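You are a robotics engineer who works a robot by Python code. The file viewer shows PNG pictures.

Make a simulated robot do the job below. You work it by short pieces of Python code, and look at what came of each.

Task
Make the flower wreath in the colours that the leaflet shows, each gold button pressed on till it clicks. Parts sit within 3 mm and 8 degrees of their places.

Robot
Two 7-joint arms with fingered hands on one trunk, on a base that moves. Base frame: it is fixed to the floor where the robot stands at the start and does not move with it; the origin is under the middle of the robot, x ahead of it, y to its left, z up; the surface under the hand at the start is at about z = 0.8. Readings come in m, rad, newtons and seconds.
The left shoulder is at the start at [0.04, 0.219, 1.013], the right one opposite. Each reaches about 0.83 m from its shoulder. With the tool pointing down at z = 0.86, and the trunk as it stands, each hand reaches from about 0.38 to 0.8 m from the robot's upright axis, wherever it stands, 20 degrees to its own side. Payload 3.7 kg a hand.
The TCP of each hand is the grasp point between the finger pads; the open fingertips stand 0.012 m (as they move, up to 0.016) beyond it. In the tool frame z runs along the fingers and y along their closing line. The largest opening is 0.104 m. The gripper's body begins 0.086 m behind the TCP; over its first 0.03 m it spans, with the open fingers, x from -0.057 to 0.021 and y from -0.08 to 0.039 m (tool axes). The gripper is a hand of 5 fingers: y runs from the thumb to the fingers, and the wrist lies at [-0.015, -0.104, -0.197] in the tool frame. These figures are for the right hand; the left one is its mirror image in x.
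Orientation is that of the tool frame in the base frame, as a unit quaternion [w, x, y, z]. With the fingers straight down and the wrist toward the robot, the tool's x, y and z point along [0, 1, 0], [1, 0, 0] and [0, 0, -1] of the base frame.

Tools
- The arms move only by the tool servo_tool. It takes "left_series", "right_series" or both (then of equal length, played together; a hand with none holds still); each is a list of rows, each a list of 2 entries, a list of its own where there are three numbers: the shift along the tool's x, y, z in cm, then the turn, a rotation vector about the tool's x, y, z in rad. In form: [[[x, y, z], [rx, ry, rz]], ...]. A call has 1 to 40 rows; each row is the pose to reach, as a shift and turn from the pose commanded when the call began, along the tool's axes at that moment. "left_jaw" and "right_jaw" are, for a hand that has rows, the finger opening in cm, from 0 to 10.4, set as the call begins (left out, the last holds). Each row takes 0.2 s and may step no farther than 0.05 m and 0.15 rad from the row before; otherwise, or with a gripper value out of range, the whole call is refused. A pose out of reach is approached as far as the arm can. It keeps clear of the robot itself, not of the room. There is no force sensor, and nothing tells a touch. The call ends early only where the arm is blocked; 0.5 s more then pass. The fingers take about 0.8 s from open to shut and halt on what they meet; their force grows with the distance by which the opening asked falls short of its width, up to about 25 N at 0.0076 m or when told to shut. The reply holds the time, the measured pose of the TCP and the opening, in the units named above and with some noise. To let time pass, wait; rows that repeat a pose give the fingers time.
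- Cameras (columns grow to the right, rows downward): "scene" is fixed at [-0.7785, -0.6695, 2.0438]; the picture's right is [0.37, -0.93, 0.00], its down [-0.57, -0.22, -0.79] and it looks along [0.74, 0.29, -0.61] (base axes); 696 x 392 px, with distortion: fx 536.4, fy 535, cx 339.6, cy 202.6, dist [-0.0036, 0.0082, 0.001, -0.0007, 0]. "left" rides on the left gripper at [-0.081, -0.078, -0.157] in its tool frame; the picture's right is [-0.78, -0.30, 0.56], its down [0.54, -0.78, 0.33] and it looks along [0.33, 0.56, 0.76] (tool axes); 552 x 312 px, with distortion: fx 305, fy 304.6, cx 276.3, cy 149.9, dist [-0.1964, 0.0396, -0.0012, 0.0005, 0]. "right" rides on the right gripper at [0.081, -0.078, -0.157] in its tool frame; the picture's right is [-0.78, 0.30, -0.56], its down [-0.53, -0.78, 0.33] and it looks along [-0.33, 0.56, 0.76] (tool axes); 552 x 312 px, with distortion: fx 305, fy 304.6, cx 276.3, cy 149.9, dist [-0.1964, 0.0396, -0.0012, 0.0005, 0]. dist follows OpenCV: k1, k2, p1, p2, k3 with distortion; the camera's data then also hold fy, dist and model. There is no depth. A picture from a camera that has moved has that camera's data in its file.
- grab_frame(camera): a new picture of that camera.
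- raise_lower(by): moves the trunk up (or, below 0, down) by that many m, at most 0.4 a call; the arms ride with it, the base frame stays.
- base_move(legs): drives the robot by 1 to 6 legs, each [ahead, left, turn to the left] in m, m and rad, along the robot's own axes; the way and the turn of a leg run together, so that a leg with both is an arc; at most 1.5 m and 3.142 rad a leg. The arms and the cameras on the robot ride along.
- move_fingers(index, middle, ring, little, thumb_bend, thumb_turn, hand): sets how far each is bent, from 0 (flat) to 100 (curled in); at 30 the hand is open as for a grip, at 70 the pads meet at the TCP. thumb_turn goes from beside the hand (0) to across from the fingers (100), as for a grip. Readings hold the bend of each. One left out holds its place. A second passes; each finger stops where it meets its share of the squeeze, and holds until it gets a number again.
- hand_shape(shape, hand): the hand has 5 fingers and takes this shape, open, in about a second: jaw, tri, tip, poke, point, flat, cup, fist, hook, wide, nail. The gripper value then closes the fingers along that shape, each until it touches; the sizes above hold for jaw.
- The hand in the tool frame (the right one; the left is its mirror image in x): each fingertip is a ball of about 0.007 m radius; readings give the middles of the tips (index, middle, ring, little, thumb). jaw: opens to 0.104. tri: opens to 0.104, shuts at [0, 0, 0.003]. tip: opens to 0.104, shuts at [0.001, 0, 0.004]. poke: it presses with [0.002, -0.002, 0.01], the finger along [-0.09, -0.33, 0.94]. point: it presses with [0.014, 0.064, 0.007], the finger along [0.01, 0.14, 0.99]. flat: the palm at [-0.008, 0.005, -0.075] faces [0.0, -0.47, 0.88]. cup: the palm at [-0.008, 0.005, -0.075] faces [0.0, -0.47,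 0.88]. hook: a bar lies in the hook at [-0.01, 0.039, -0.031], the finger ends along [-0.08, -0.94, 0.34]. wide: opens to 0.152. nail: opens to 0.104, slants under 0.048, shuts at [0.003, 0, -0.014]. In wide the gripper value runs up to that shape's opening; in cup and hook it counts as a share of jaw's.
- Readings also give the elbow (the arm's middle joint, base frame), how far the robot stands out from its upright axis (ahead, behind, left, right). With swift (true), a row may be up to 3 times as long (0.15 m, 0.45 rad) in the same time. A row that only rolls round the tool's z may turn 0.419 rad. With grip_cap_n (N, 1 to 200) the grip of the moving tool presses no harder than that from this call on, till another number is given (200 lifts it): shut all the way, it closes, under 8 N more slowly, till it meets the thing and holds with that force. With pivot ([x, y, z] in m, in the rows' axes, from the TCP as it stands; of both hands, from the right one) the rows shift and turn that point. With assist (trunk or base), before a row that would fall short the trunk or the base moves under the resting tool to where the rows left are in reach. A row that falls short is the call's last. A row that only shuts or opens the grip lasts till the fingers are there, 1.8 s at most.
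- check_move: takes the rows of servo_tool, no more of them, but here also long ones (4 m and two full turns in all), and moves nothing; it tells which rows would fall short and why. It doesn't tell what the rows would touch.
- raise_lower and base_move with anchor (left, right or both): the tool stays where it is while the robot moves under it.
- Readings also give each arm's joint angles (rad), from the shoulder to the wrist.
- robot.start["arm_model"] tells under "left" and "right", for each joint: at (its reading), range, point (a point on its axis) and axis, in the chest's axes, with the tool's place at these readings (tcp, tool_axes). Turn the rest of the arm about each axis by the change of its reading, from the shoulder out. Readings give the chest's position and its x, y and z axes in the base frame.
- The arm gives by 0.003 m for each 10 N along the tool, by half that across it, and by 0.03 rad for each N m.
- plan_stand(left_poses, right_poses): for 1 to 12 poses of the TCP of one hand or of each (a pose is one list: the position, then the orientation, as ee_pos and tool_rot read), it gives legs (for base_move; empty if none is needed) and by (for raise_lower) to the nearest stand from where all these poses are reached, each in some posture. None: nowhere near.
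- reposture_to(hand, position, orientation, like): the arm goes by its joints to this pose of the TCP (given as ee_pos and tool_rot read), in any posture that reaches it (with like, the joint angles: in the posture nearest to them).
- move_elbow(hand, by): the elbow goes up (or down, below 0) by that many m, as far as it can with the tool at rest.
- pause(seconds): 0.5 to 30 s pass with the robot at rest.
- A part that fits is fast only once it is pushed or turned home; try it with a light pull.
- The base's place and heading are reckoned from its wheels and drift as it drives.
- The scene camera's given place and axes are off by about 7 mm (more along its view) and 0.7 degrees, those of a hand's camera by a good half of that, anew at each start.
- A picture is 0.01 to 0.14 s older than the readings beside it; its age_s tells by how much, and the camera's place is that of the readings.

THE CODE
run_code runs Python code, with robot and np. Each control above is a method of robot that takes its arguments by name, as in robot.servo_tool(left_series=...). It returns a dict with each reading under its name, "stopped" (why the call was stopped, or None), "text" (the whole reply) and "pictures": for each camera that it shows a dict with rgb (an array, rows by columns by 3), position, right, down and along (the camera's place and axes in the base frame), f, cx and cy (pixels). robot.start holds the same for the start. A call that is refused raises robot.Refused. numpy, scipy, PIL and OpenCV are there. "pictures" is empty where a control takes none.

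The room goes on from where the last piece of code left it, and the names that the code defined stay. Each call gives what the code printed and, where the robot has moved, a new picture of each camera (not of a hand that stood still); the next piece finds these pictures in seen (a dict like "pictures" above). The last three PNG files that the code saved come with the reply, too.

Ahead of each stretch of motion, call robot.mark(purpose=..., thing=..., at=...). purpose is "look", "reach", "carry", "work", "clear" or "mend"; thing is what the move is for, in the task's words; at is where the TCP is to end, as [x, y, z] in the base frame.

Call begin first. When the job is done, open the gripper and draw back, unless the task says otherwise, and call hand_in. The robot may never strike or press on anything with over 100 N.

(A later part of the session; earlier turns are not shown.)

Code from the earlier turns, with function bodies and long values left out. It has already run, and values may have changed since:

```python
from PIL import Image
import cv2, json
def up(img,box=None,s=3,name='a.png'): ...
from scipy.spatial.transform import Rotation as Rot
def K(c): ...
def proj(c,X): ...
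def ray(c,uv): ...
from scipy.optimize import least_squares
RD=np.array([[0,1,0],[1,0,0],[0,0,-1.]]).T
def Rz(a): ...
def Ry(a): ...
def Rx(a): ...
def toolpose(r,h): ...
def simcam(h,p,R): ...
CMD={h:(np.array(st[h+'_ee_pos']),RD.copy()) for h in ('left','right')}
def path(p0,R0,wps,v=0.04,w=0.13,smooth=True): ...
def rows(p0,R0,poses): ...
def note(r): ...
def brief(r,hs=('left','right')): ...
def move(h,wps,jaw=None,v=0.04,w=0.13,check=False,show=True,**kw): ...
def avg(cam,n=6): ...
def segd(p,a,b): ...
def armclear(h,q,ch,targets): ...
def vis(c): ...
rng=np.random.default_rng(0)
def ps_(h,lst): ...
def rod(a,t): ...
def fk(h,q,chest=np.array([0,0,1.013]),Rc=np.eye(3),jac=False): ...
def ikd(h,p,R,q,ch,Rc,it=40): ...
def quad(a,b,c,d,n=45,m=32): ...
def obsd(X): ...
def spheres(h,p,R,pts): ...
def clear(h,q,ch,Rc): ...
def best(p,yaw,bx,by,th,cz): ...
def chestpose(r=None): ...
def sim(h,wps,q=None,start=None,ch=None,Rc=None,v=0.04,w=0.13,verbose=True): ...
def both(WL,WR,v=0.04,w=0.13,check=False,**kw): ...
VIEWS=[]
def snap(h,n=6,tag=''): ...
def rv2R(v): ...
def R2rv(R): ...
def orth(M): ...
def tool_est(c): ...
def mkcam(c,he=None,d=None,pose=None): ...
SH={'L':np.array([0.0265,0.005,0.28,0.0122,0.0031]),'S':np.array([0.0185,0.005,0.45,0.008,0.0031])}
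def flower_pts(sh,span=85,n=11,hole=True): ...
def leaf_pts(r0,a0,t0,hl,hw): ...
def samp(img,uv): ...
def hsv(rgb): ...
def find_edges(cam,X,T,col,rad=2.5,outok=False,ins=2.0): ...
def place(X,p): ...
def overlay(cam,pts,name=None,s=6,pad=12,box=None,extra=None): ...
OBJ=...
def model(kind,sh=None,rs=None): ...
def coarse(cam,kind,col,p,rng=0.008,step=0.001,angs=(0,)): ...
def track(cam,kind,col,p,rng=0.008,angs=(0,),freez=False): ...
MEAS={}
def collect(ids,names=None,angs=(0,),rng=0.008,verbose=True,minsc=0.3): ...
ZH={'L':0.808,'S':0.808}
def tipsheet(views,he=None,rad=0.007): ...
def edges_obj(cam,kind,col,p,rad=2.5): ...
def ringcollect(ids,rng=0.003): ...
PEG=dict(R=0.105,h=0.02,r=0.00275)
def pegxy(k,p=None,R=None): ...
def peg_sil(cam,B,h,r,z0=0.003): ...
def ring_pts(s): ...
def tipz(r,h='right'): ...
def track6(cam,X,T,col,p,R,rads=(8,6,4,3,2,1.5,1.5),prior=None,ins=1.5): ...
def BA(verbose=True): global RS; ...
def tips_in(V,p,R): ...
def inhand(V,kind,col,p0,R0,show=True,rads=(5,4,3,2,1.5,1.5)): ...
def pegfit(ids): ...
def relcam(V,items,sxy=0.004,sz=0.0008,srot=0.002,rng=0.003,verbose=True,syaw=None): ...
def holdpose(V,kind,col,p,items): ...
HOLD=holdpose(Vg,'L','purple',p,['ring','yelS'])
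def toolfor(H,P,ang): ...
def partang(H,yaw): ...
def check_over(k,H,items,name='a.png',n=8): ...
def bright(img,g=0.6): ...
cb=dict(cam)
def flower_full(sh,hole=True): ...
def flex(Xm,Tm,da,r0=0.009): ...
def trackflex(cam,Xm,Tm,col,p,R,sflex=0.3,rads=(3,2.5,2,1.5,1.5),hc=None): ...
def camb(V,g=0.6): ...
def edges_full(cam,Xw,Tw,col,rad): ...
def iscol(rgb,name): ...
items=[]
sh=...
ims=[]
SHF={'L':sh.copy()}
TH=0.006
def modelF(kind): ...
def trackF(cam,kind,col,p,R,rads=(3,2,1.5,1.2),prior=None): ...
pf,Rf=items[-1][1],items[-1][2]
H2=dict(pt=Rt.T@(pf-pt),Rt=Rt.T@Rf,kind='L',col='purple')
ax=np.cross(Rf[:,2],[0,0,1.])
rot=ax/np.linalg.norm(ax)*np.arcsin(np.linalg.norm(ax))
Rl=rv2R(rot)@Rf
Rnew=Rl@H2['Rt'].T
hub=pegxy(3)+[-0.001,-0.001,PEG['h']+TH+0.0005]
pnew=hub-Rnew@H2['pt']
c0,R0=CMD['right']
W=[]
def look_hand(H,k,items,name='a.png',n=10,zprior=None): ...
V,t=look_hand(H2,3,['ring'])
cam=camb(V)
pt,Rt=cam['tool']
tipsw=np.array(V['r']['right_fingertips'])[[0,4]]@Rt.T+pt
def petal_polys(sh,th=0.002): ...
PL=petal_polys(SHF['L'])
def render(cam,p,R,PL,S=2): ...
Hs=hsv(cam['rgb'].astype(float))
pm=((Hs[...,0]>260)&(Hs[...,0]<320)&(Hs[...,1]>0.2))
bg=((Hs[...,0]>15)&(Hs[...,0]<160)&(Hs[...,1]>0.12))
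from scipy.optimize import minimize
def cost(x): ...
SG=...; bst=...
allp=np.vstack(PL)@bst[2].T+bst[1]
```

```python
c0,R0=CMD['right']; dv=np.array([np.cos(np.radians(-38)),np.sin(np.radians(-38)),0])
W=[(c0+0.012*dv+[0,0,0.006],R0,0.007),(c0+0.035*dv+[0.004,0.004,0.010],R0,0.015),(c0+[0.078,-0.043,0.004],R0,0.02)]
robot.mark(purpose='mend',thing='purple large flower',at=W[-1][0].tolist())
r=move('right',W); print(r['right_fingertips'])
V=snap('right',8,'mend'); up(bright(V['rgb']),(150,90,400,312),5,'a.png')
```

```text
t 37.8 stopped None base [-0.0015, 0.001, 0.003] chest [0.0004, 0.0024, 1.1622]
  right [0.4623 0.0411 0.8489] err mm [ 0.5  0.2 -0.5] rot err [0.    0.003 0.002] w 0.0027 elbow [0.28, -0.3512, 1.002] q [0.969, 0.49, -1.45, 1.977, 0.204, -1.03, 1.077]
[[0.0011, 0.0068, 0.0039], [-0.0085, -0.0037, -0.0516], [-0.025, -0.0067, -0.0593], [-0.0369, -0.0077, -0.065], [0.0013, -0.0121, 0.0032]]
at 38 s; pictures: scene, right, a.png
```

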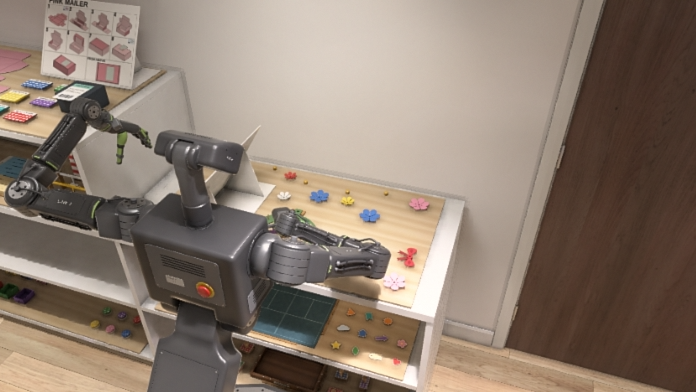

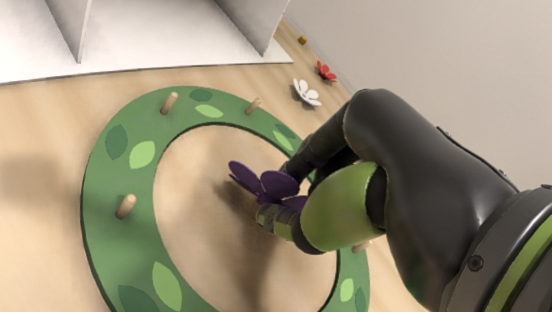

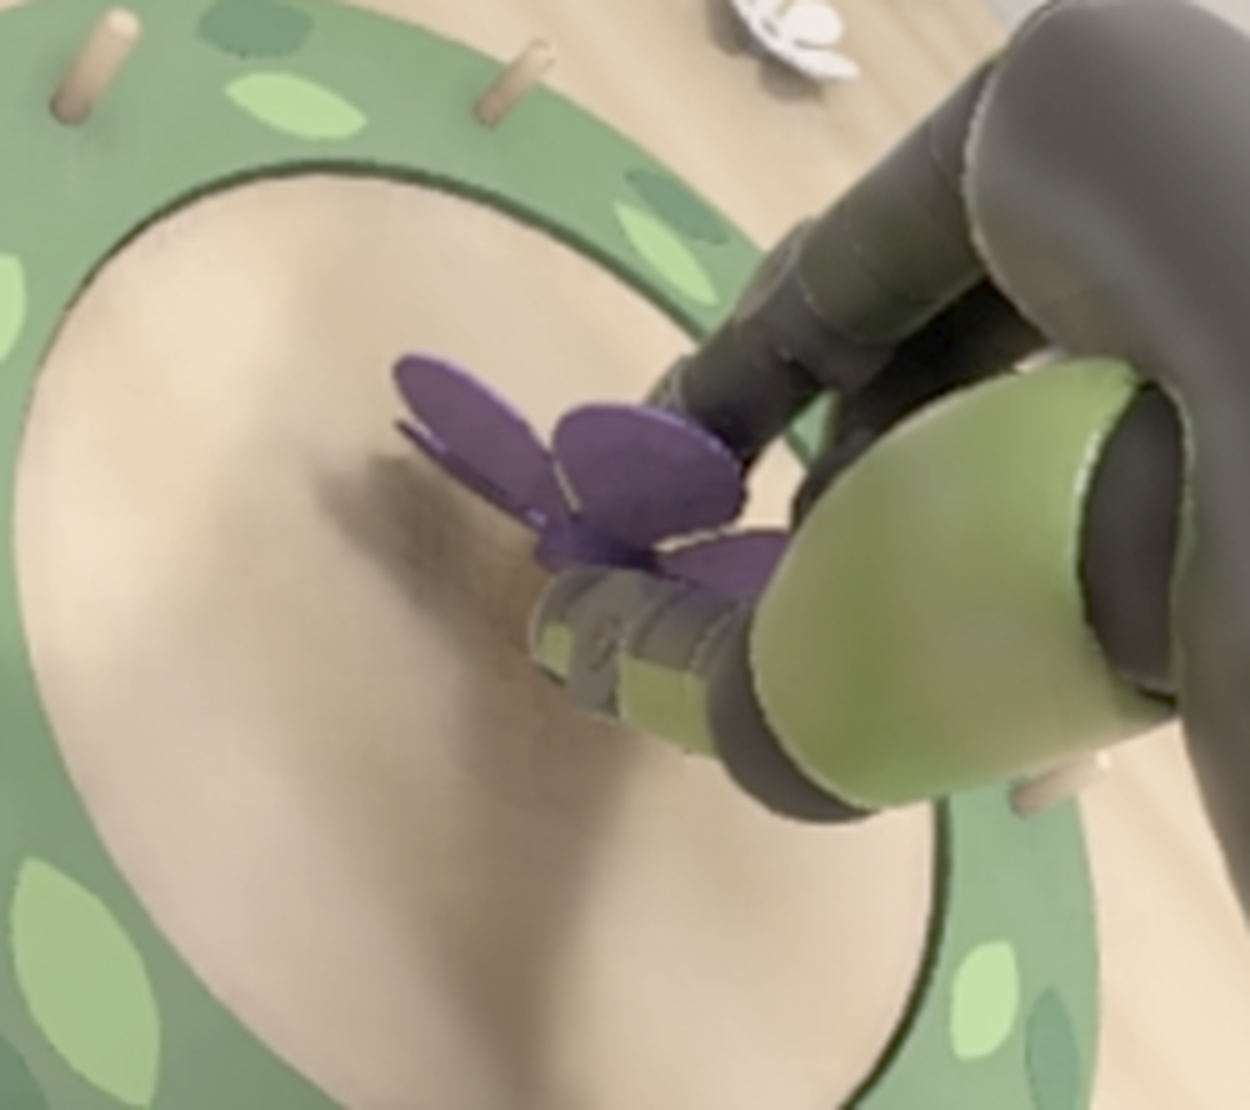

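```python
relcam(V,['ring']); cam=camb(V); ptn,Rtn=cam['tool']
Hs=hsv(cam['rgb'].astype(float)); pm=((Hs[...,0]>260)&(Hs[...,0]<320)&(Hs[...,1]>0.2)); bg=((Hs[...,0]>15)&(Hs[...,0]<45)&(Hs[...,1]>0.12)&(Hs[...,2]>0.42)); bg[:,301:]=False; bg[203:,255:]=False
Rb=Rtn@Rt.T@bst[2]
def cost(x):
    m=render(cam,ptn+Rtn@x[:3]*0.01,rv2R(x[3:6]*0.3)@Rb,PL,1); return ((1-m)*pm).sum()+(m*bg).sum()+20*x[0]**2+20*(x[1]-0.2)**2
b2=None
for tr in range(6):
    x0=np.r_[0,0.2,0.3,0,0,0]+rng.normal(0,0.3,6); s=minimize(cost,x0,method='Nelder-Mead',options=dict(maxfev=600,initial_simplex=x0+np.vstack([np.zeros(6),0.5*np.eye(6)])))
    if b2 is None or s.fun<b2[0]: b2=(s.fun,ptn+Rtn@s.x[:3]*0.01,rv2R(s.x[3:6]*0.3)@Rb)
allp=np.vstack(PL)@b2[2].T+b2[1]; low=allp[allp[:,2].argmin()]; print(b2[0],b2[1].round(4),b2[2][:,2].round(2),'lowest',low.round(4))
dz=float(np.clip(0.8075-low[2],-0.014,0)); print(dz)
c0,R0=CMD['right']
r=move('right',[(c0+[0,0,dz],R0,0.005)])
c1=CMD['right'][0]
r=move('right',[(c1,R0),(c1,R0)],jaw=3.0)
V=snap('right',6,'mend'); up(bright(V['rgb']),(150,90,400,312),4,'a.png')
```

```text
landmarks [('ring', 121)] rms 0.27 d [-1.2 -0.8 -0.7  0.3  0.8  0.6]
80.29770992689068 [0.465  0.0412 0.8455] [0.68 0.51 0.53] lowest [0.489  0.046  0.8179]
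-0.010406140719628643
t 38.7 stopped None base [-0.0015, 0.001, 0.003] chest [-0.0002, 0.0024, 1.1622]
  right [0.462  0.0399 0.8394] err mm [ 0.2 -1.   0.4] rot err [ 0.002 -0.     0.001] w 0.0026 elbow [0.2793, -0.3512, 0.9956] q [0.946, 0.487, -1.456, 1.96, 0.175, -1.012, 1.082]
t 40.1 stopped None base [-0.0015, 0.001, 0.003] chest [0.0002, 0.0026, 1.1622]
  right [0.4605 0.0411 0.839 ] err mm [-1.3  0.2  0. ] rot err [-0.     0.001  0.   ] w 0.0319 elbow [0.2772, -0.3508, 0.9962] q [0.944, 0.489, -1.457, 1.958, 0.175, -1.011, 1.082]
at 40 s; pictures: scene, right, a.png
```

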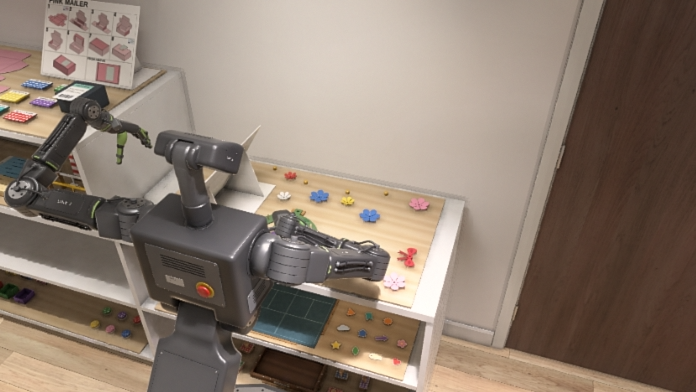

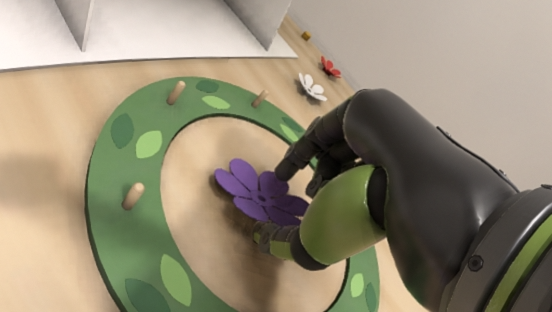

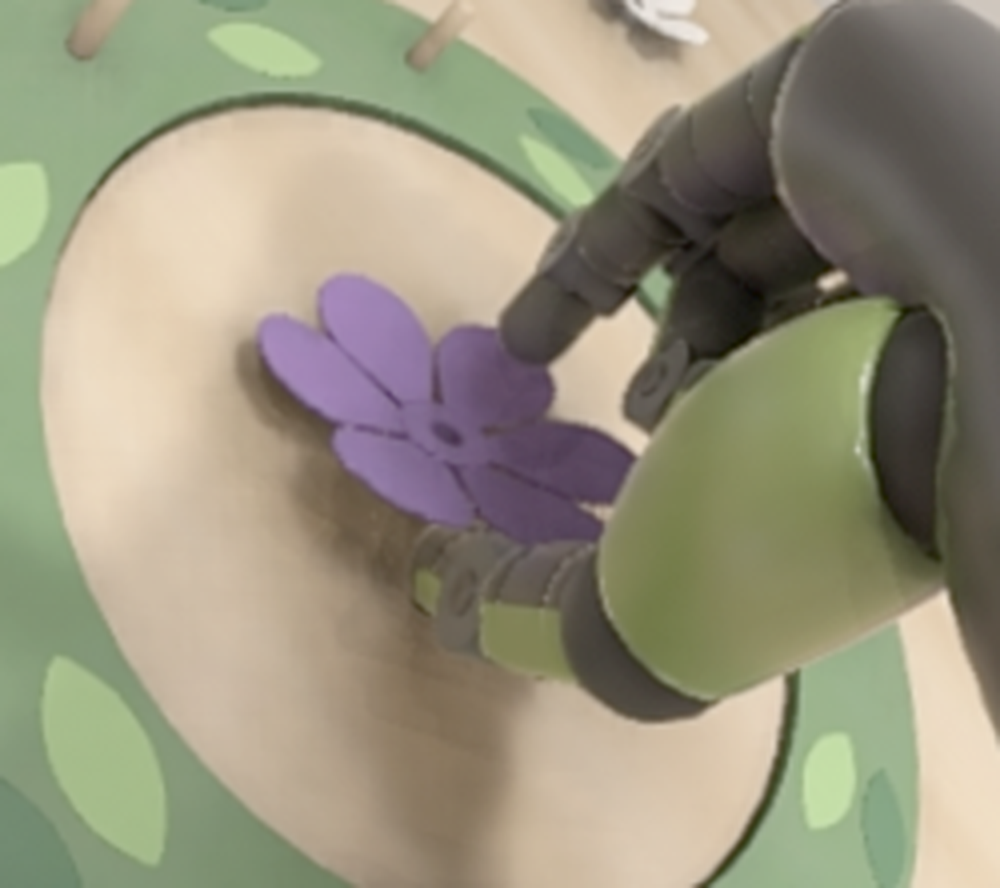

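```python
c1,R1=CMD['right']
Rg=Rz(32)@Ry(-0.8)@RD; tg=np.array([0.468,0.040,0.845])
robot.mark(purpose='mend',thing='purple large flower',at=tg.tolist())
r=move('right',[(c1,R1),(c1,R1),(c1+[-0.004,-0.002,0.004],R1),(tg,Rg)],jaw=7.6)
V=snap('right',8,'purple in ring'); relcam(V,['ring']); cam=mkcam(V,d=V['d'])
t=track(cam,'L','purple',np.r_[0.47,0.04,ZH['L'],0],0.014,angs=range(-30,30,5)); print(t['p'],np.degrees(t['p'][3]),t['rms'],t['ok'].sum())
overlay(camb(V),place(model('L')[0],t['p']),'a.png',5,pad=50)
```

```text
t 42.3 stopped None base [-0.0015, 0.001, 0.003] chest [0.0022, 0.0024, 1.1621]
  right [0.4684 0.0409 0.8447] err mm [ 0.4  0.9 -0.3] rot err [-0.001 -0.001  0.002] w 0.0776 elbow [0.3143, -0.3172, 1.0385] q [1.129, 0.374, -1.452, 1.803, 0.651, -1.185, 0.927]
  landmarks [('ring', 131)] rms 0.23 d [-1.1 -0.5 -0.2 -0.2  1.1  0.8]
[0.46784903 0.04530159 0.81325255 0.14091372] 8.073761189324719 1.0283717442247202 59
at 42 s; pictures: scene, right, a.png
```

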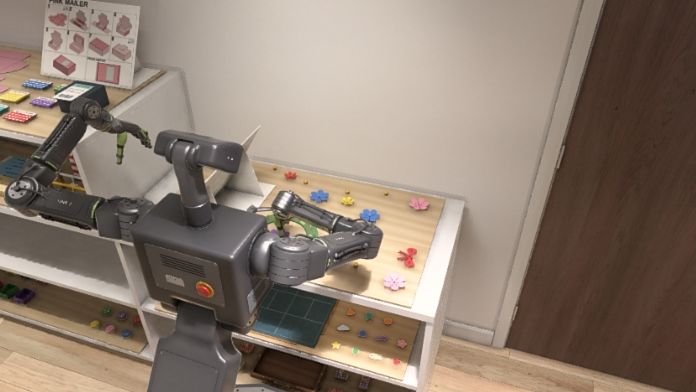

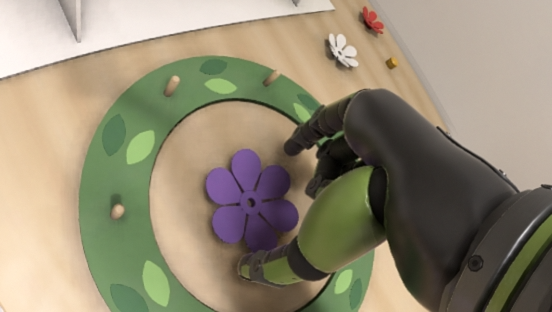

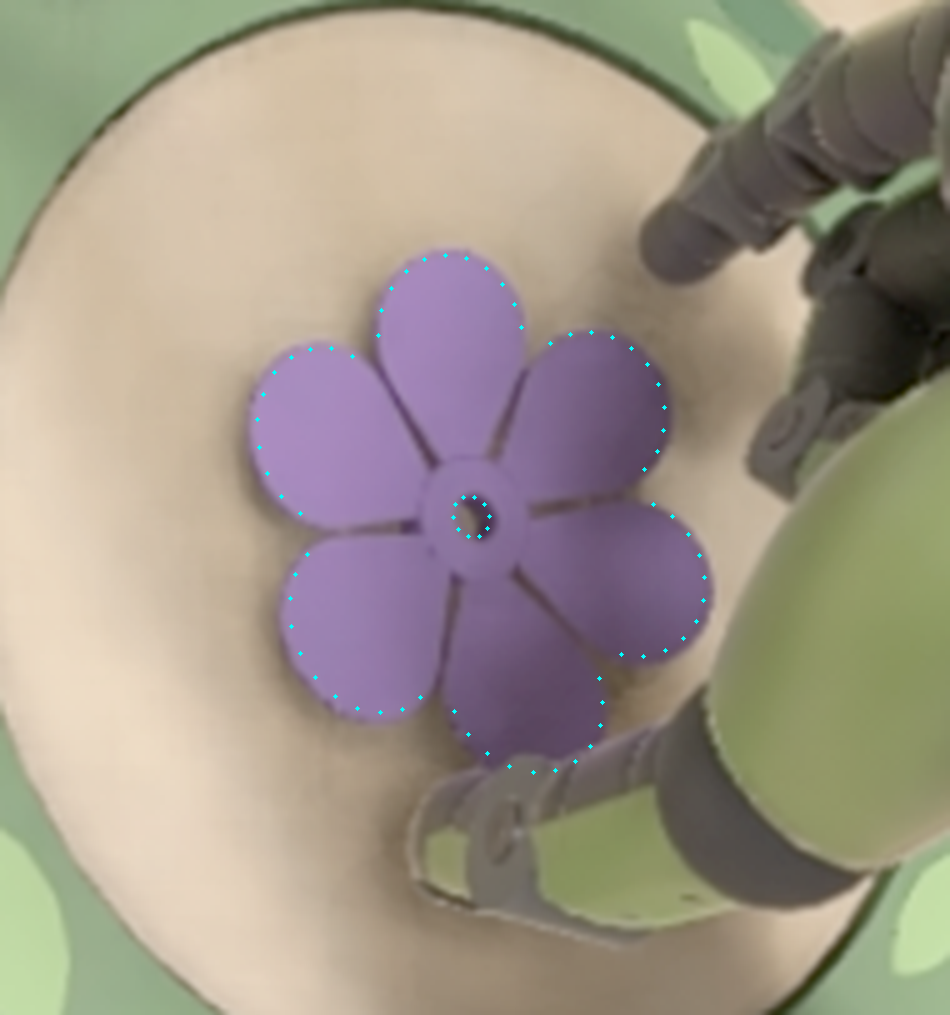

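```python
def level_prior(z=None,sz=0.0003):
    return lambda p,R:np.r_[R[:2,2]/0.002,((p[2]-z)/sz if z is not None else 0)]
cam=camb(V)
tf=trackF(cam,'L','purple',t['p'][:3]+[-0.002,0,0.005],Rz(8),prior=level_prior()); print(tf['p'].round(4),np.degrees(np.arctan2(tf['R'][1,0],tf['R'][0,0])),tf['rms'],tf['ok'].sum())
for i in (6,11,12,13,17):
    if 'd' not in VIEWS[i]: relcam(VIEWS[i],['ring','yelS'],verbose=False)
    c_=camb(VIEWS[i]); q=trackF(c_,'L','purple',OBJ['purple'][2][:3] if i<15 else [0.5663,-0.2203,0.814],Rz(5),prior=level_prior()); print(i,q['p'].round(4),round(q['rms'],2))
for i in (3,9):
  for nm in ('blueA','blueB'):
    q=trackF(camb(VIEWS[i],1),'L','blue',OBJ[nm][2][:3],Rz(np.degrees(OBJ[nm][2][3])),rads=(2,1.5,1.2),prior=level_prior(0.8143)); print(i,nm,q['p'].round(4),round(q['rms'],2))
overlay(cam,modelF('L')[0]@tf['R'].T+tf['p'],'a.png',6,pad=60)
```

```text
[0.4647 0.0454 0.8191] 7.538718103806755 0.24286332426762636 112
6 [ 0.5608 -0.2226  0.8132] 0.29
11 [ 0.5607 -0.2226  0.8138] 0.26
12 [ 0.561  -0.2226  0.8133] 0.25
13 [ 0.5608 -0.2225  0.8137] 0.25
17 [ 0.5665 -0.2204  0.8136] 0.25
3 blueA [0.7328 0.0091 0.8143] 0.33
3 blueB [ 0.6902 -0.2085  0.8143] 0.32
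9 blueA [0.733  0.009  0.8143] 0.35
9 blueB [ 0.6905 -0.2086  0.8143] 0.42
at 42 s; pictures: a.png
```

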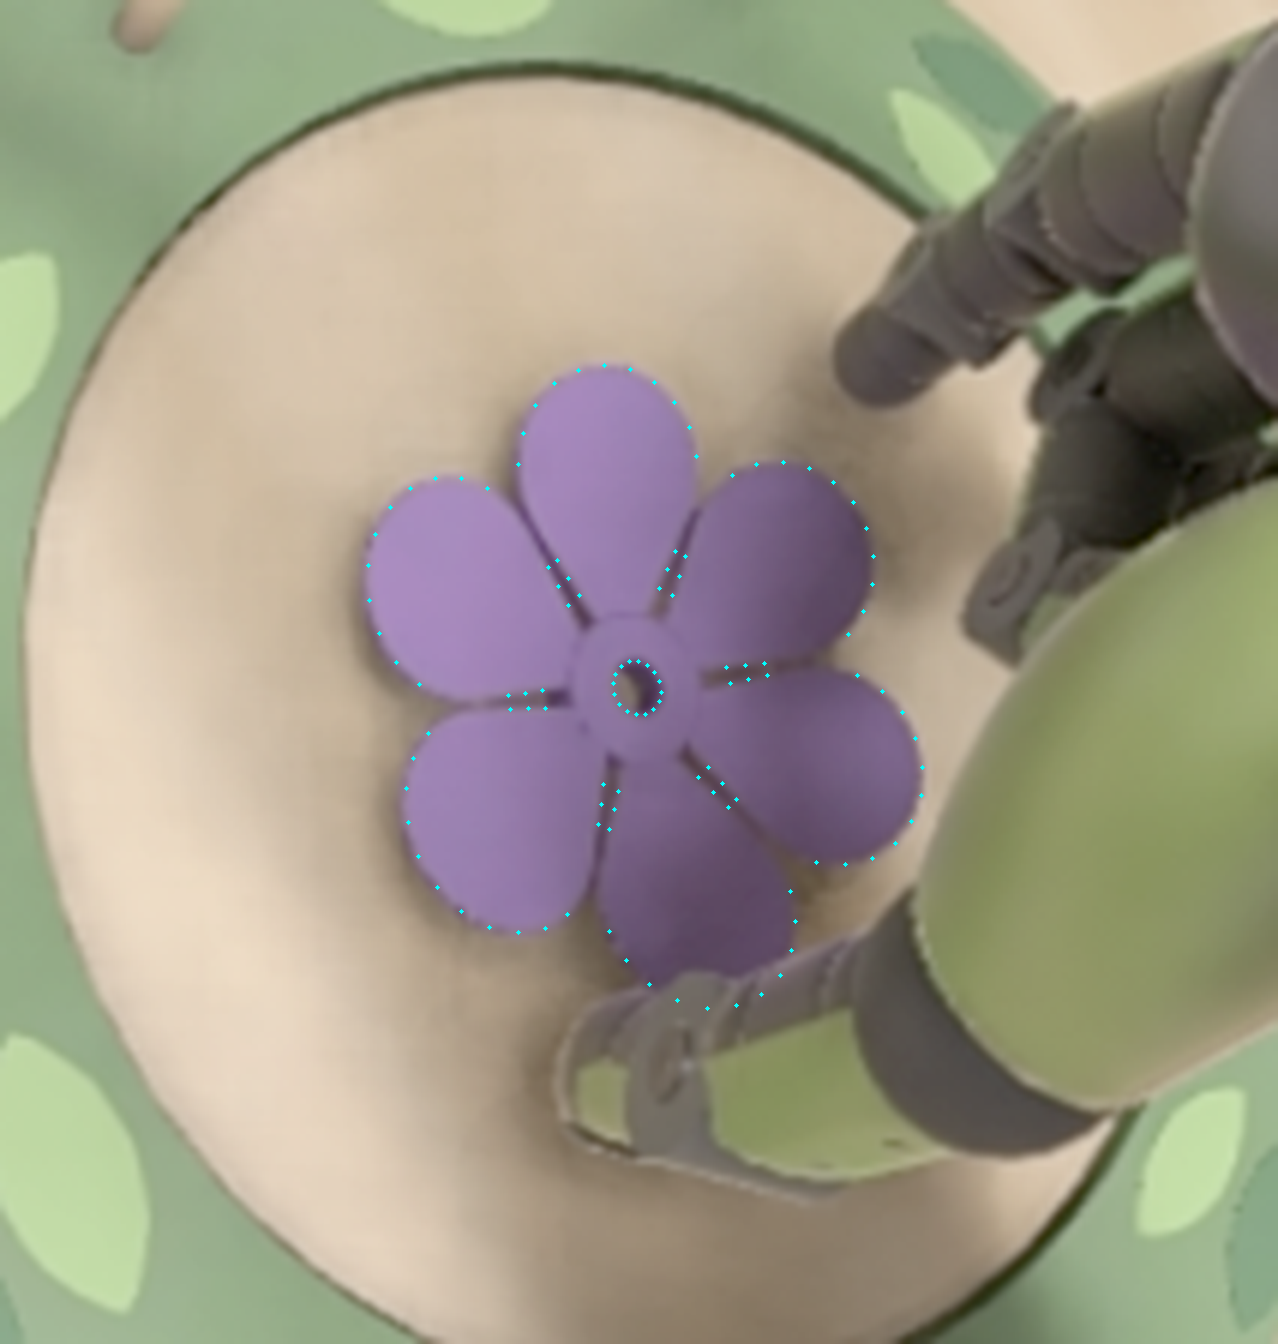

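```python
Vin=V
SH={'L':SHF['L'].copy(),'S':np.r_[SH['S'][:4],0.0032,0.003]}; SHF=SH
_fp=flower_pts
def flower_pts(sh,span=85,n=11,hole=True):
    return flower_full(sh) if len(sh)==6 else _fp(sh,span,n,hole)
_eo=edges_obj
def edges_obj(cam,kind,col,p,rad=2.5):
    if kind=='R': return _eo(cam,kind,col,p,rad)
    X,T=model(kind); Xw=place(X,p); Tw=T@Rz(np.degrees(p[3])).T
    ok,e,n=edges_full(cam,Xw,Tw,col,rad)
    dist=np.linalg.norm(p[:3]-cam['position']); v=(cam['position']-p[:3])/dist
    if rad>2.1 or dist>0.33 or v[2]<0.6: ok[66:]=False
    return ok,e,n
ZH['L']=0.8140
for nm,o in OBJ.items():
    if o[0]=='L': o[2][2]=ZH['L']
ZC=[0.8143,0.0007]
for k in list(MEAS):
    if k[1]!='ring': MEAS.pop(k)
collect([0,1,2,3,4,6,7,8,9,10,11,12,13],[n for n in OBJ if n!='ring'],rng=0.002,verbose=False,minsc=0.2)
collect([19],['yelS','blueA'],rng=0.002,verbose=False,minsc=0.2)
rid=[19,20,22]+[v_['id'] for v_ in VIEWS[23:]]
for i in rid:
    if 'd' not in VIEWS[i]: relcam(VIEWS[i],['ring'],verbose=False)
collect(rid,['whA','redA'],rng=0.002,verbose=False,minsc=0.3)
ringcollect(rid+[11,12,13],0.002)
OBJ['purple2']=['L','purple',np.r_[tf['p'],np.radians(7.5)],'freez']
collect([Vin['id']],['purple2'],rng=0.002)
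BA(); print(OBJ['purple2'])
x=pegfit([3,4,6,9,11,12,13]+rid)
```

```text
19 [0.4779 0.04   0.8162 0.0419] 51 0.32
20 [0.4779 0.04   0.8162 0.0409] 66 0.37
22 [0.478  0.04   0.8162 0.0436] 62 0.35
23 [0.4779 0.04   0.8162 0.0424] 88 0.37
24 [0.4779 0.04   0.8162 0.0405] 121 0.4
25 [0.4779 0.04   0.8162 0.0407] 124 0.42
26 [0.4779 0.04   0.8162 0.0403] 131 0.27
Traceback (most recent call last):
  File "code50", line 29, in <module>
    collect([Vin['id']],['purple2'],rng=0.002)
    ~~~~~~~^^^^^^^^^^^^^^^^^^^^^^^^^^^^^^^^^^^
  File "code22", line 47, in collect
    kind,col,p=OBJ[nm]
    ^^^^^^^^^^
ValueError: too many values to unpack (expected 3)
at 42 s; pictures: none, as the robot has not moved
```

```python
def collect(ids,names=None,angs=(0,),rng=0.008,verbose=True,minsc=0.3):
    for i in ids:
        cam=mkcam(VIEWS[i],d=VIEWS[i].get('d'))
        for nm in names or OBJ:
            kind,col,p=OBJ[nm][:3]
            uv=proj(cam,place(model(kind)[0],p)); dirn=(p[:3]-cam['position']); 
            if ((uv[:,0]>3)&(uv[:,0]<548)&(uv[:,1]>3)&(uv[:,1]<308)).mean()<0.6 or dirn@cam['along']/np.linalg.norm(dirn)<0.6: continue
            t=track(cam,kind,col,p,rng,angs)
            if t and t['sc']>minsc and t['rms']<0.9 and t['ok'].sum()>=25:
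                MEAS[i,nm]=t
                if verbose: print(i,nm,t['p'][:2].round(4),round(np.degrees(t['p'][3]),1),t['ok'].sum(),round(t['rms'],2),round(t['sc'],2))
            else: MEAS.pop((i,nm),None)
collect([Vin['id']],['purple2'],rng=0.002)
BA(); print(OBJ['purple2'])
x=pegfit([3,4,6,9,11,12,13]+rid)
print([(i,(VIEWS[i]['d']*1000).round(1).tolist()) for i in sorted({k[0] for k in MEAS})])
```

```text
26 purple2 [0.4647 0.0454] 7.5 112 0.25 0.91
left [-1.3  4.1  7.1 -2.5 -0.6  2.4] +- [1.2 1.2 1.1 2.  2.  1.7]
right [ 3.4 -7.1 -2.9 -1.1 -4.6  2.1] +- [0.9 0.8 0.7 0.9 0.8 1.2]
RS [0.0841 0.1249 0.0958 0.0008 1.3615 0.0151 0.007  0.1138 0.4488 1.7756 0.0159 0.0071]
SH [0.0258 0.004  0.2401 0.0123 0.0033 0.0039] [0.0185 0.0048 0.4335 0.0079 0.0032 0.003 ] {'L': np.float64(0.8148964371289177), 'S': np.float64(0.8141930999167173)} [0.0006]
{'blueA': [0.7331, 0.0088, 0.8149, 12.0], 'blueB': [0.6897, -0.2088, 0.8149, -13.7], 'org': [0.6256, 0.4861, 0.8142, 18.6], 'pinkA': [0.8225, -0.359, 0.8149, -3.6], 'pinkB': [0.4022, -0.3891, 0.8149, 19.0], 'purple': [0.5598, -0.2224, 0.8149, 4.7], 'purple2': [0.4639, 0.0459, 0.8215, 7.3], 'redA': [0.818, 0.1705, 0.8142, 31.7], 'redB': [0.5455, 0.4616, 0.8142, -22.0], 'ring': [0.478, 0.0403, 0.8177, 2.2], 'whA': [0.6847, 0.1343, 0.8142, -9.4], 'whB': [0.4519, 0.4794, 0.8142, 13.8], 'yelL': [0.8287, 0.4245, 0.8149, 28.6], 'yelS': [0.7426, -0.1032, 0.8142, -0.2]}
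chi2 396.6440411652328 view d [0.0003 0.0003 0.0002 0.0004 0.0005 0.0003]
['L', 'purple', array([0.46393612, 0.04585128, 0.82147405, 0.12802308]), 'freez']
34 [ 0.10479  0.02058  0.00256 -0.00012] 0.5193697689239527
[(0, [-0.1, 0.5, -0.1, 0.8, 0.2, 0.2]), (1, [0.1, -0.2, 0.3, -0.6, -0.5, 0.3]), (2, [0.1, -0.2, 0.2, -0.5, -0.8, 0.4]), (3, [0.1, 0.1, 0.1, -0.0, -0.3, 0.4]), (4, [-0.1, 0.1, 0.2, 0.0, -0.2, 0.2]), (6, [-0.7, 0.5, 0.2, 0.6, 0.4, -0.2]), (7, [0.2, 0.1, -0.4, 0.6, 0.5, -0.2]), (8, [0.1, -0.2, -0.0, -0.7, -0.5, -0.5]), (9, [-0.2, -0.4, -0.1, -0.6, 0.3, 0.2]), (10, [0.3, -0.3, 0.1, -0.7, -1.3, -0.0]), (11, [0.3, 0.5, 0.0, 0.3, -0.1, -0.1]), (12, [-0.0, 0.4, -0.0, 0.1, -0.0, 0.2]), (13, [0.2, -0.4, 0.2, 0.3, -0.4, 0.0]), (19, [-0.4, 0.4, 0.2, 0.1, 0.3, 0.3]), (20, [-0.0, 0.2, -0.5, -0.4, 0.6, -0.1]), (22, [0.5, -0.2, 0.0, 0.3, 0.5, -0.6]), (23, [0.2, -0.0, -0.1, -0.1, 0.1, -0.5]), (24, [-0.3, -0.2, -0.2, -0.2, 0.6, -0.2]), (25, [-0.0, -0.2, -0.6, -0.0, 0.4, -0.4]), (26, [-0.4, -0.1, 0.1, -0.3, 0.3, 0.3])]
at 42 s; pictures: none, as the robot has not moved
```

```python
PEG.update(R=0.1049,h=0.0206,r=0.003); SHF=SH
def camb(V,g=1.0):
    c=mkcam(V,d=V.get('d')); 
    if g!=1: c['rgb']=bright(c['rgb'],g)
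    return c
def angof(R): return np.degrees(np.arctan2(R[1,0],R[0,0]))
for i,pp in ((13,(0.5598,-0.2224)),(15,(0.568,-0.2186)),(16,(0.566,-0.2197)),(17,(0.566,-0.2203)),(18,(0.566,-0.2203))):
    v_=VIEWS[i]; relcam(v_,['ring','yelS'],verbose=False); c_=camb(v_); pt,Rt=c_['tool']
    q=trackF(c_,'L','purple',np.r_[pp,ZH['L']],Rz(5),prior=level_prior()); 
    print(i,v_['tag'],'cmd z',round(v_['cmd'][0][2],4),'tool z',round(pt[2],4),q['p'].round(4),round(q['rms'],2),'in tool',(Rt.T@(q['p']-pt)).round(4),tips_in(v_,q['p'],q['R']))
v_=VIEWS[19]; c_=camb(v_); pt,Rt=c_['tool']; q=trackF(c_,'L','purple',pt+Rt@HOLD['pt'],Rt@HOLD['Rt']); print((Rt.T@(q['p']-pt)).round(4),q['R'][:,2].round(3),q['rms'])
v_=VIEWS[20]; c_=camb(v_); pt,Rt=c_['tool']; q=trackF(c_,'L','purple',pt+Rt@HOLD['pt'],Rt@HOLD['Rt']); print((Rt.T@(q['p']-pt)).round(4),q['R'][:,2].round(3),q['rms'],q['ok'].sum(),((q['p']-pegxy(3))*1000).round(2))
H18=Rt.T@(q['p']-pt)
for i in (20,22):
    pt,Rt=camb(VIEWS[i])['tool']; print(i,((pt+Rt@H18-pegxy(3))*1000).round(2))
```

```text
13 at purple3 cmd z 0.8194 tool z 0.8205 [ 0.5588 -0.2223  0.8158] 0.2 in tool [ 0.001  -0.0028  0.0047] [(0.0475, 29.1, -0.0009), (0.0414, 31.9, 0.0015)]
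15 purple reopened cmd z 0.8263 tool z 0.8271 [ 0.5659 -0.2191  0.8162] 0.29 in tool [-0.0007  0.0048  0.0109] [(0.0412, 28.1, 0.0062), (0.0511, 29.9, 0.0063)]
16 grip purple cmd z 0.826 tool z 0.8281 [ 0.5648 -0.2197  0.816 ] 0.27 in tool [ 0.0004 -0.0039  0.0121] [(0.0291, 28.7, 0.008), (0.0292, 32.8, 0.0089)]
17 purple reopened cmd z 0.8208 tool z 0.8206 [ 0.5649 -0.2202  0.8155] 0.25 in tool [-0.0001 -0.0017  0.0051] [(0.0434, 30.2, 0.0003), (0.0411, 31.1, 0.0021)]
18 grip purple cmd z 0.8221 tool z 0.822 [ 0.5658 -0.2208  0.8142] 0.29 in tool [-0.0006 -0.0011  0.0079] [(0.0355, 32.2, 0.0056), (0.0361, 29.8, 0.0031)]
[ 0.0003 -0.0021  0.0058] [0.02  0.021 1.   ] 0.377257174488068
[ 0.     -0.0018  0.0066] [0.017 0.01  1.   ] 0.29047656986747883 75 [-0.64  0.04 32.83]
20 [-0.64  0.04 32.83]
22 [-0.4  -0.19 20.32]
at 42 s; pictures: none, as the robot has not moved
```

```python
p=OBJ['purple2'][2].copy(); p[2]=0.8212; yaw=np.degrees(p[3])+30; Rg=Rz(yaw)@Ry(-0.8)@RD
tg=np.r_[p[:2],p[2]+0.0075]+0.0008*Rg[:,1]
robot.mark(purpose='mend',thing='purple large flower',at=tg.tolist())
r=move('right',[(tg+[0,0,0.006],Rg,0.012),(tg,Rg)],jaw=7.0)
V=snap('right',8,'at purple2'); relcam(V,['ring']); cam=camb(V)
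q=trackF(cam,'L','purple',p[:3],Rz(yaw-30),prior=level_prior(p[2])); print(q['p'].round(4),angof(q['R']),q['rms'],cam['tool'][0].round(4),tips_in(V,q['p'],q['R']))
q2=trackF(cam,'L','purple',p[:3],Rz(yaw-30),prior=level_prior()); print(q2['p'].round(4))
```

```text
t 43.4 stopped None base [-0.0015, 0.001, 0.003] chest [0.0018, 0.0019, 1.1621]
  right [0.4667 0.0463 0.828 ] err mm [ 2.1 -0.  -0.7] rot err [-0.004  0.002 -0.005] w 0.0704 elbow [0.3134, -0.3184, 1.0325] q [1.112, 0.37, -1.473, 1.766, 0.668, -1.107, 0.838]
  landmarks [('ring', 115)] rms 0.24 d [-0.8 -0.4  0.  -1.1  0.5 -1. ]
[0.464  0.0458 0.8213] 7.427492809626389 0.27147137635629054 [0.4649 0.0457 0.8284] [(0.0433, 28.6, 0.0035), (0.0414, 30.3, 0.0042)]
[0.4637 0.0458 0.8217]
at 43 s; pictures: scene, right
```

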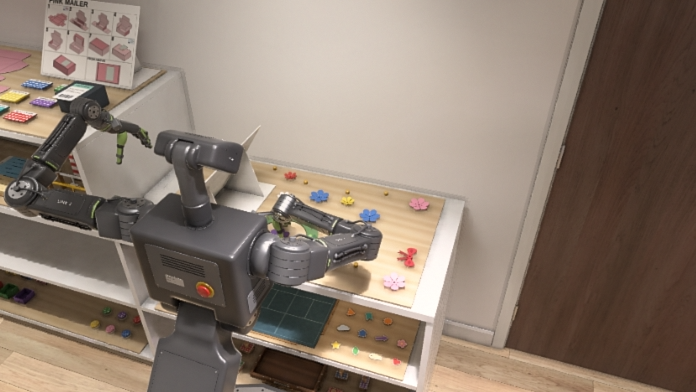

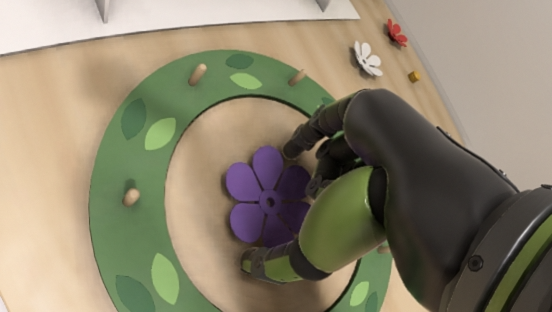

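```python
tg=tg+[0,0,0.0008]
r=move('right',[(tg,Rg)],jaw=0,grip_cap_n=4); print(r['right_fingertips'])
Vg=snap('right',10,'grip purple2'); (pt,Rt),_=relcam(Vg,['ring']); cam=camb(Vg)
q=trackF(cam,'L','purple',p[:3],Rz(yaw-30),prior=level_prior(0.8213)); print(q['p'].round(4),angof(q['R']),q['rms'],pt.round(4),tips_in(Vg,q['p'],q['R']))
q2=trackF(cam,'L','purple',p[:3],Rz(yaw-30)); print(q2['p'].round(4),q2['R'][:,2].round(3),q2['rms'])
HOLD=dict(pt=Rt.T@(q['p']-pt),Rt=Rt.T@q['R'],kind='L',col='purple'); print(HOLD['pt'])
overlay(camb(Vg,0.7),modelF('L')[0]@q['R'].T+q['p'],'a.png',7,pad=20)
```

```text
t 44.7 stopped None base [-0.0015, 0.001, 0.003] chest [0.0019, 0.002, 1.1621]
  right [0.4666 0.0466 0.8281] err mm [ 2.   0.3 -1.4] rot err [-0.004  0.002 -0.005] w 0.0555 elbow [0.3134, -0.3184, 1.0325] q [1.112, 0.37, -1.473, 1.766, 0.667, -1.107, 0.838]
[[0.001, 0.0328, 0.0036], [-0.0093, -0.0035, -0.0512], [-0.0246, -0.0067, -0.0595], [-0.0361, -0.008, -0.0654], [-0.0001, -0.0361, 0.0022]]
  landmarks [('ring', 120)] rms 0.25 d [-0.9 -0.3 -0.2 -0.6  0.5 -1. ]
[0.4637 0.0458 0.8213] 6.1786574065526025 0.34288977726093606 [0.4648 0.046  0.8285] [(0.0347, 31.3, 0.0042), (0.0342, 32.5, 0.0049)]
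[0.4641 0.0457 0.8208] [-0.011  0.003  1.   ] 0.3609445848647443
[ 0.00048837 -0.00108205  0.00721145]
at 45 s; pictures: scene, right, a.png
```

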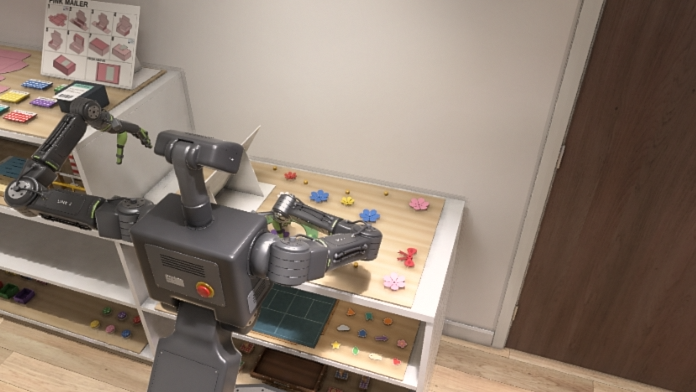

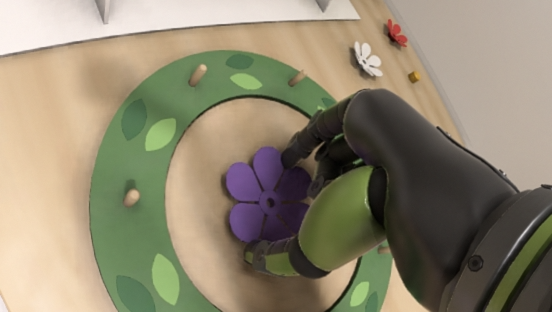

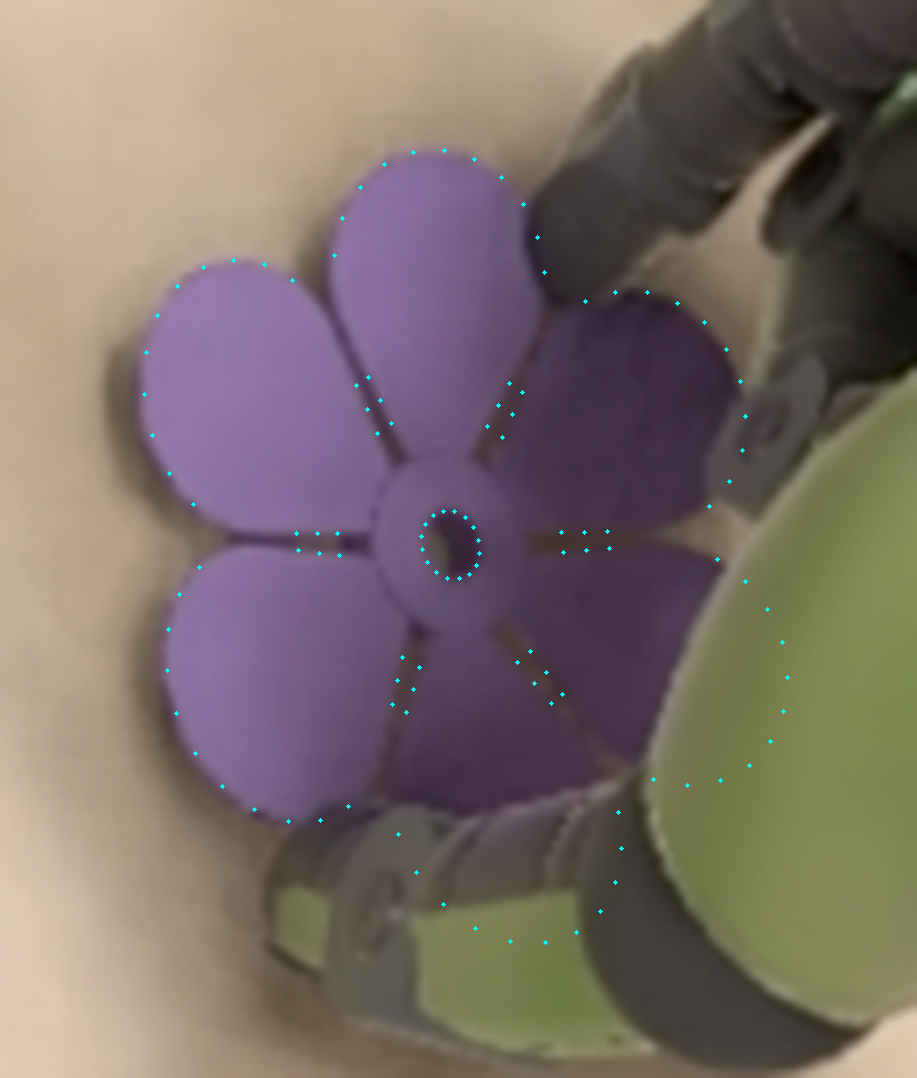

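```python
ZT=OBJ['ring'][2][2]+PEG['h']; P3=pegxy(3)
ang=partang(HOLD,32); ph,Rh=toolfor(HOLD,[P3[0],P3[1],ZT+TH+0.004],ang)
c0,R0=CMD['right']
W=[(c0+[0,0,0.012],R0,0.008),(np.r_[c0[:2]*0.75+ph[:2]*0.25,ph[2]+0.010],R0,0.025),(ph+[0,0,0.012],Rh,0.025),(ph,Rh,0.006)]
robot.mark(purpose='carry',thing='purple large flower',at=(ph-[0,0,0.024]).tolist())
r=move('right',W)
V,t=look_hand(HOLD,3,['ring'],zprior=0.0003)
```

```text
t 47.0 stopped None base [-0.0015, 0.001, 0.003] chest [0.0019, 0.0027, 1.1638]
  right [0.3823 0.0825 0.8555] err mm [-0.6  0.2 -0.1] rot err [-0.002 -0.     0.007] w 0.0247 elbow [0.318, -0.2838, 1.0204] q [1.091, 0.262, -1.501, 2.0, 0.534, -1.405, 1.117]
  landmarks [('ring', 90)] rms 0.21 d [-0.9 -0.2 -0.2  0.1 -0.1  0.8]
lost
at 47 s; pictures: scene, right, a.png
```

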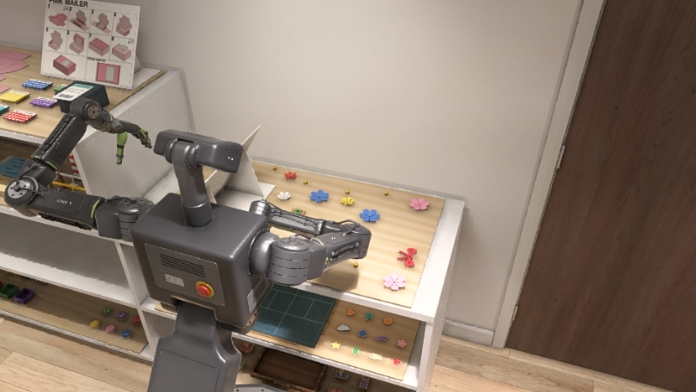

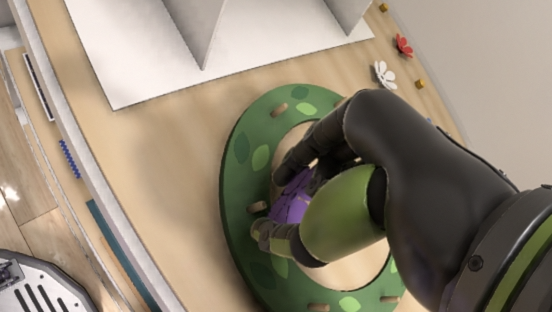

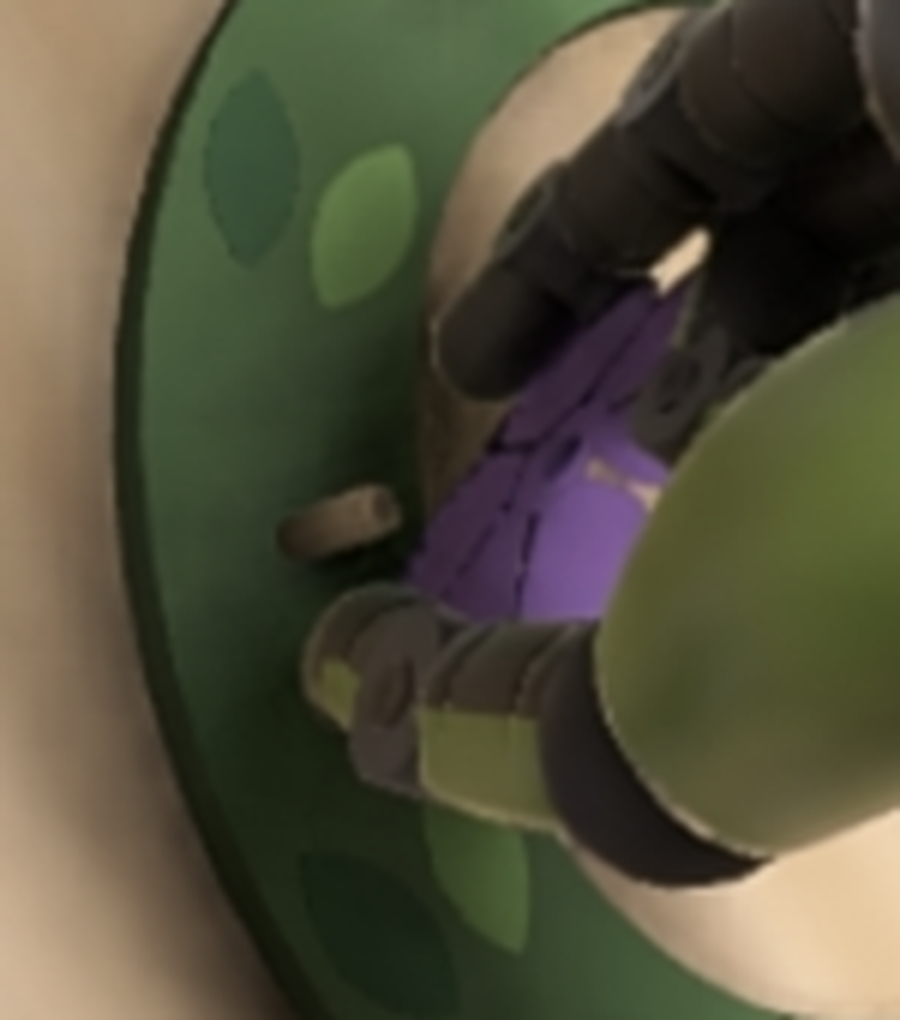

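```python
print(r['right_fingertips'],r['right_bend'])
V=snap('right',12,'mend2'); up(bright(V['rgb'],0.55),(230,140,340,260),9,'a.png')
S=avg('scene',8); up(S['rgb'],(240,185,330,250),12,'b.png')
relcam(V,['ring']); cam=camb(V); pt,Rt=cam['tool']
X,T=modelF('L')
cb=camb(V,0.55); Hs=hsv(cb['rgb'].astype(float)); pm=((Hs[...,0]>255)&(Hs[...,0]<320)&(Hs[...,1]>0.2)); bg=((Hs[...,0]>15)&(Hs[...,0]<160)&(Hs[...,1]>0.14)); bg[:,300:]=False; bg[216:,250:]=False; bg[:186,272:]=False
hc=np.array([200+565/6-.5,120+453/6-.5]); res=[]
for tr in range(40):
    R0_=Rot.random(random_state=tr).as_matrix(); d0=rng.uniform(0.19,0.23); rr=ray(cam,hc)
    def cost(x):
        m=render(cam,cam['position']+rr*(d0+x[0]*0.01),rv2R(x[1:4]*0.4)@R0_,PL,1); return ((1-m)*pm).sum()+(m*bg).sum()
    s=minimize(cost,np.zeros(4),method='Nelder-Mead',options=dict(maxfev=150,initial_simplex=np.vstack([np.zeros(4),np.eye(4)])))
    res.append((s.fun,cam['position']+rr*(d0+s.x[0]*0.01),rv2R(s.x[1:4]*0.4)@R0_))
res.sort(key=lambda a:a[0])
for a in res[:8]: print(round(a[0]),a[1].round(4),'axis',a[2][:,2].round(2),'tool',(Rt.T@(a[1]-pt)).round(4),(Rt.T@a[2][:,2]).round(2),tips_in(V,a[1],a[2]))
```

```text
[[0.0001, 0.0182, 0.0031], [-0.0093, -0.0035, -0.0474], [-0.0256, -0.0072, -0.0546], [-0.0358, -0.0081, -0.0619], [-0.0001, -0.0227, 0.0034]] [61.0, 93.0, 95.0, 96.0, 59.0, 100.0]
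  landmarks [('ring', 90)] rms 0.2 d [-0.9 -0.2 -0.2  0.2 -0.   0.9]
3 [0.4277 0.0715 0.8173] axis [ 0.12 -0.72  0.69] tool [-0.0342  0.0321  0.0386] [-0.67 -0.29 -0.69] [(0.0506, 20.3, 0.0057), (0.0706, 53.0, 0.0176)]
3 [0.4307 0.0709 0.8136] axis [ 0.11 -0.72  0.69] tool [-0.0364  0.0342  0.0422] [-0.66 -0.3  -0.69] [(0.055, 20.4, 0.0078), (0.0746, 51.0, 0.0199)]
4 [0.4177 0.0735 0.8293] axis [ 0.14 -0.72  0.68] tool [-0.027   0.025   0.0265] [-0.68 -0.27 -0.69] [(0.0361, 18.0, -0.0003), (0.0576, 0.4, 0.0108)]
5 [0.4134 0.0744 0.8344] axis [ 0.14 -0.73  0.67] tool [-0.0239  0.0219  0.0214] [-0.69 -0.28 -0.67] [(0.03, 13.3, -0.0031), (0.0521, 1.7, 0.0085)]
7 [0.4081 0.0755 0.8407] axis [ 0.15 -0.73  0.66] tool [-0.0201  0.0181  0.015 ] [-0.69 -0.28 -0.67] [(0.0224, 8.3, -0.006), (0.0458, 7.6, 0.0052)]
8 [0.4273 0.0716 0.8177] axis [ 0.6  -0.8   0.07] tool [-0.0339  0.0318  0.0381] [-1.    0.06 -0.06] [(0.0388, 21.7, -0.0321), (0.0635, 60.0, -0.0345)]
8 [0.4093 0.0753 0.8394] axis [ 0.59 -0.8   0.1 ] tool [-0.0209  0.019   0.0164] [-0.99  0.05 -0.1 ] [(0.0155, 58.2, -0.0191), (0.0426, 11.2, -0.021)]
9 [0.4046 0.0762 0.845 ] axis [ 0.15 -0.73  0.66] tool [-0.0175  0.0156  0.0107] [-0.7  -0.27 -0.66] [(0.0176, 4.3, -0.0078), (0.0417, 14.5, 0.0031)]
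at 47 s; pictures: a.png, b.png
```

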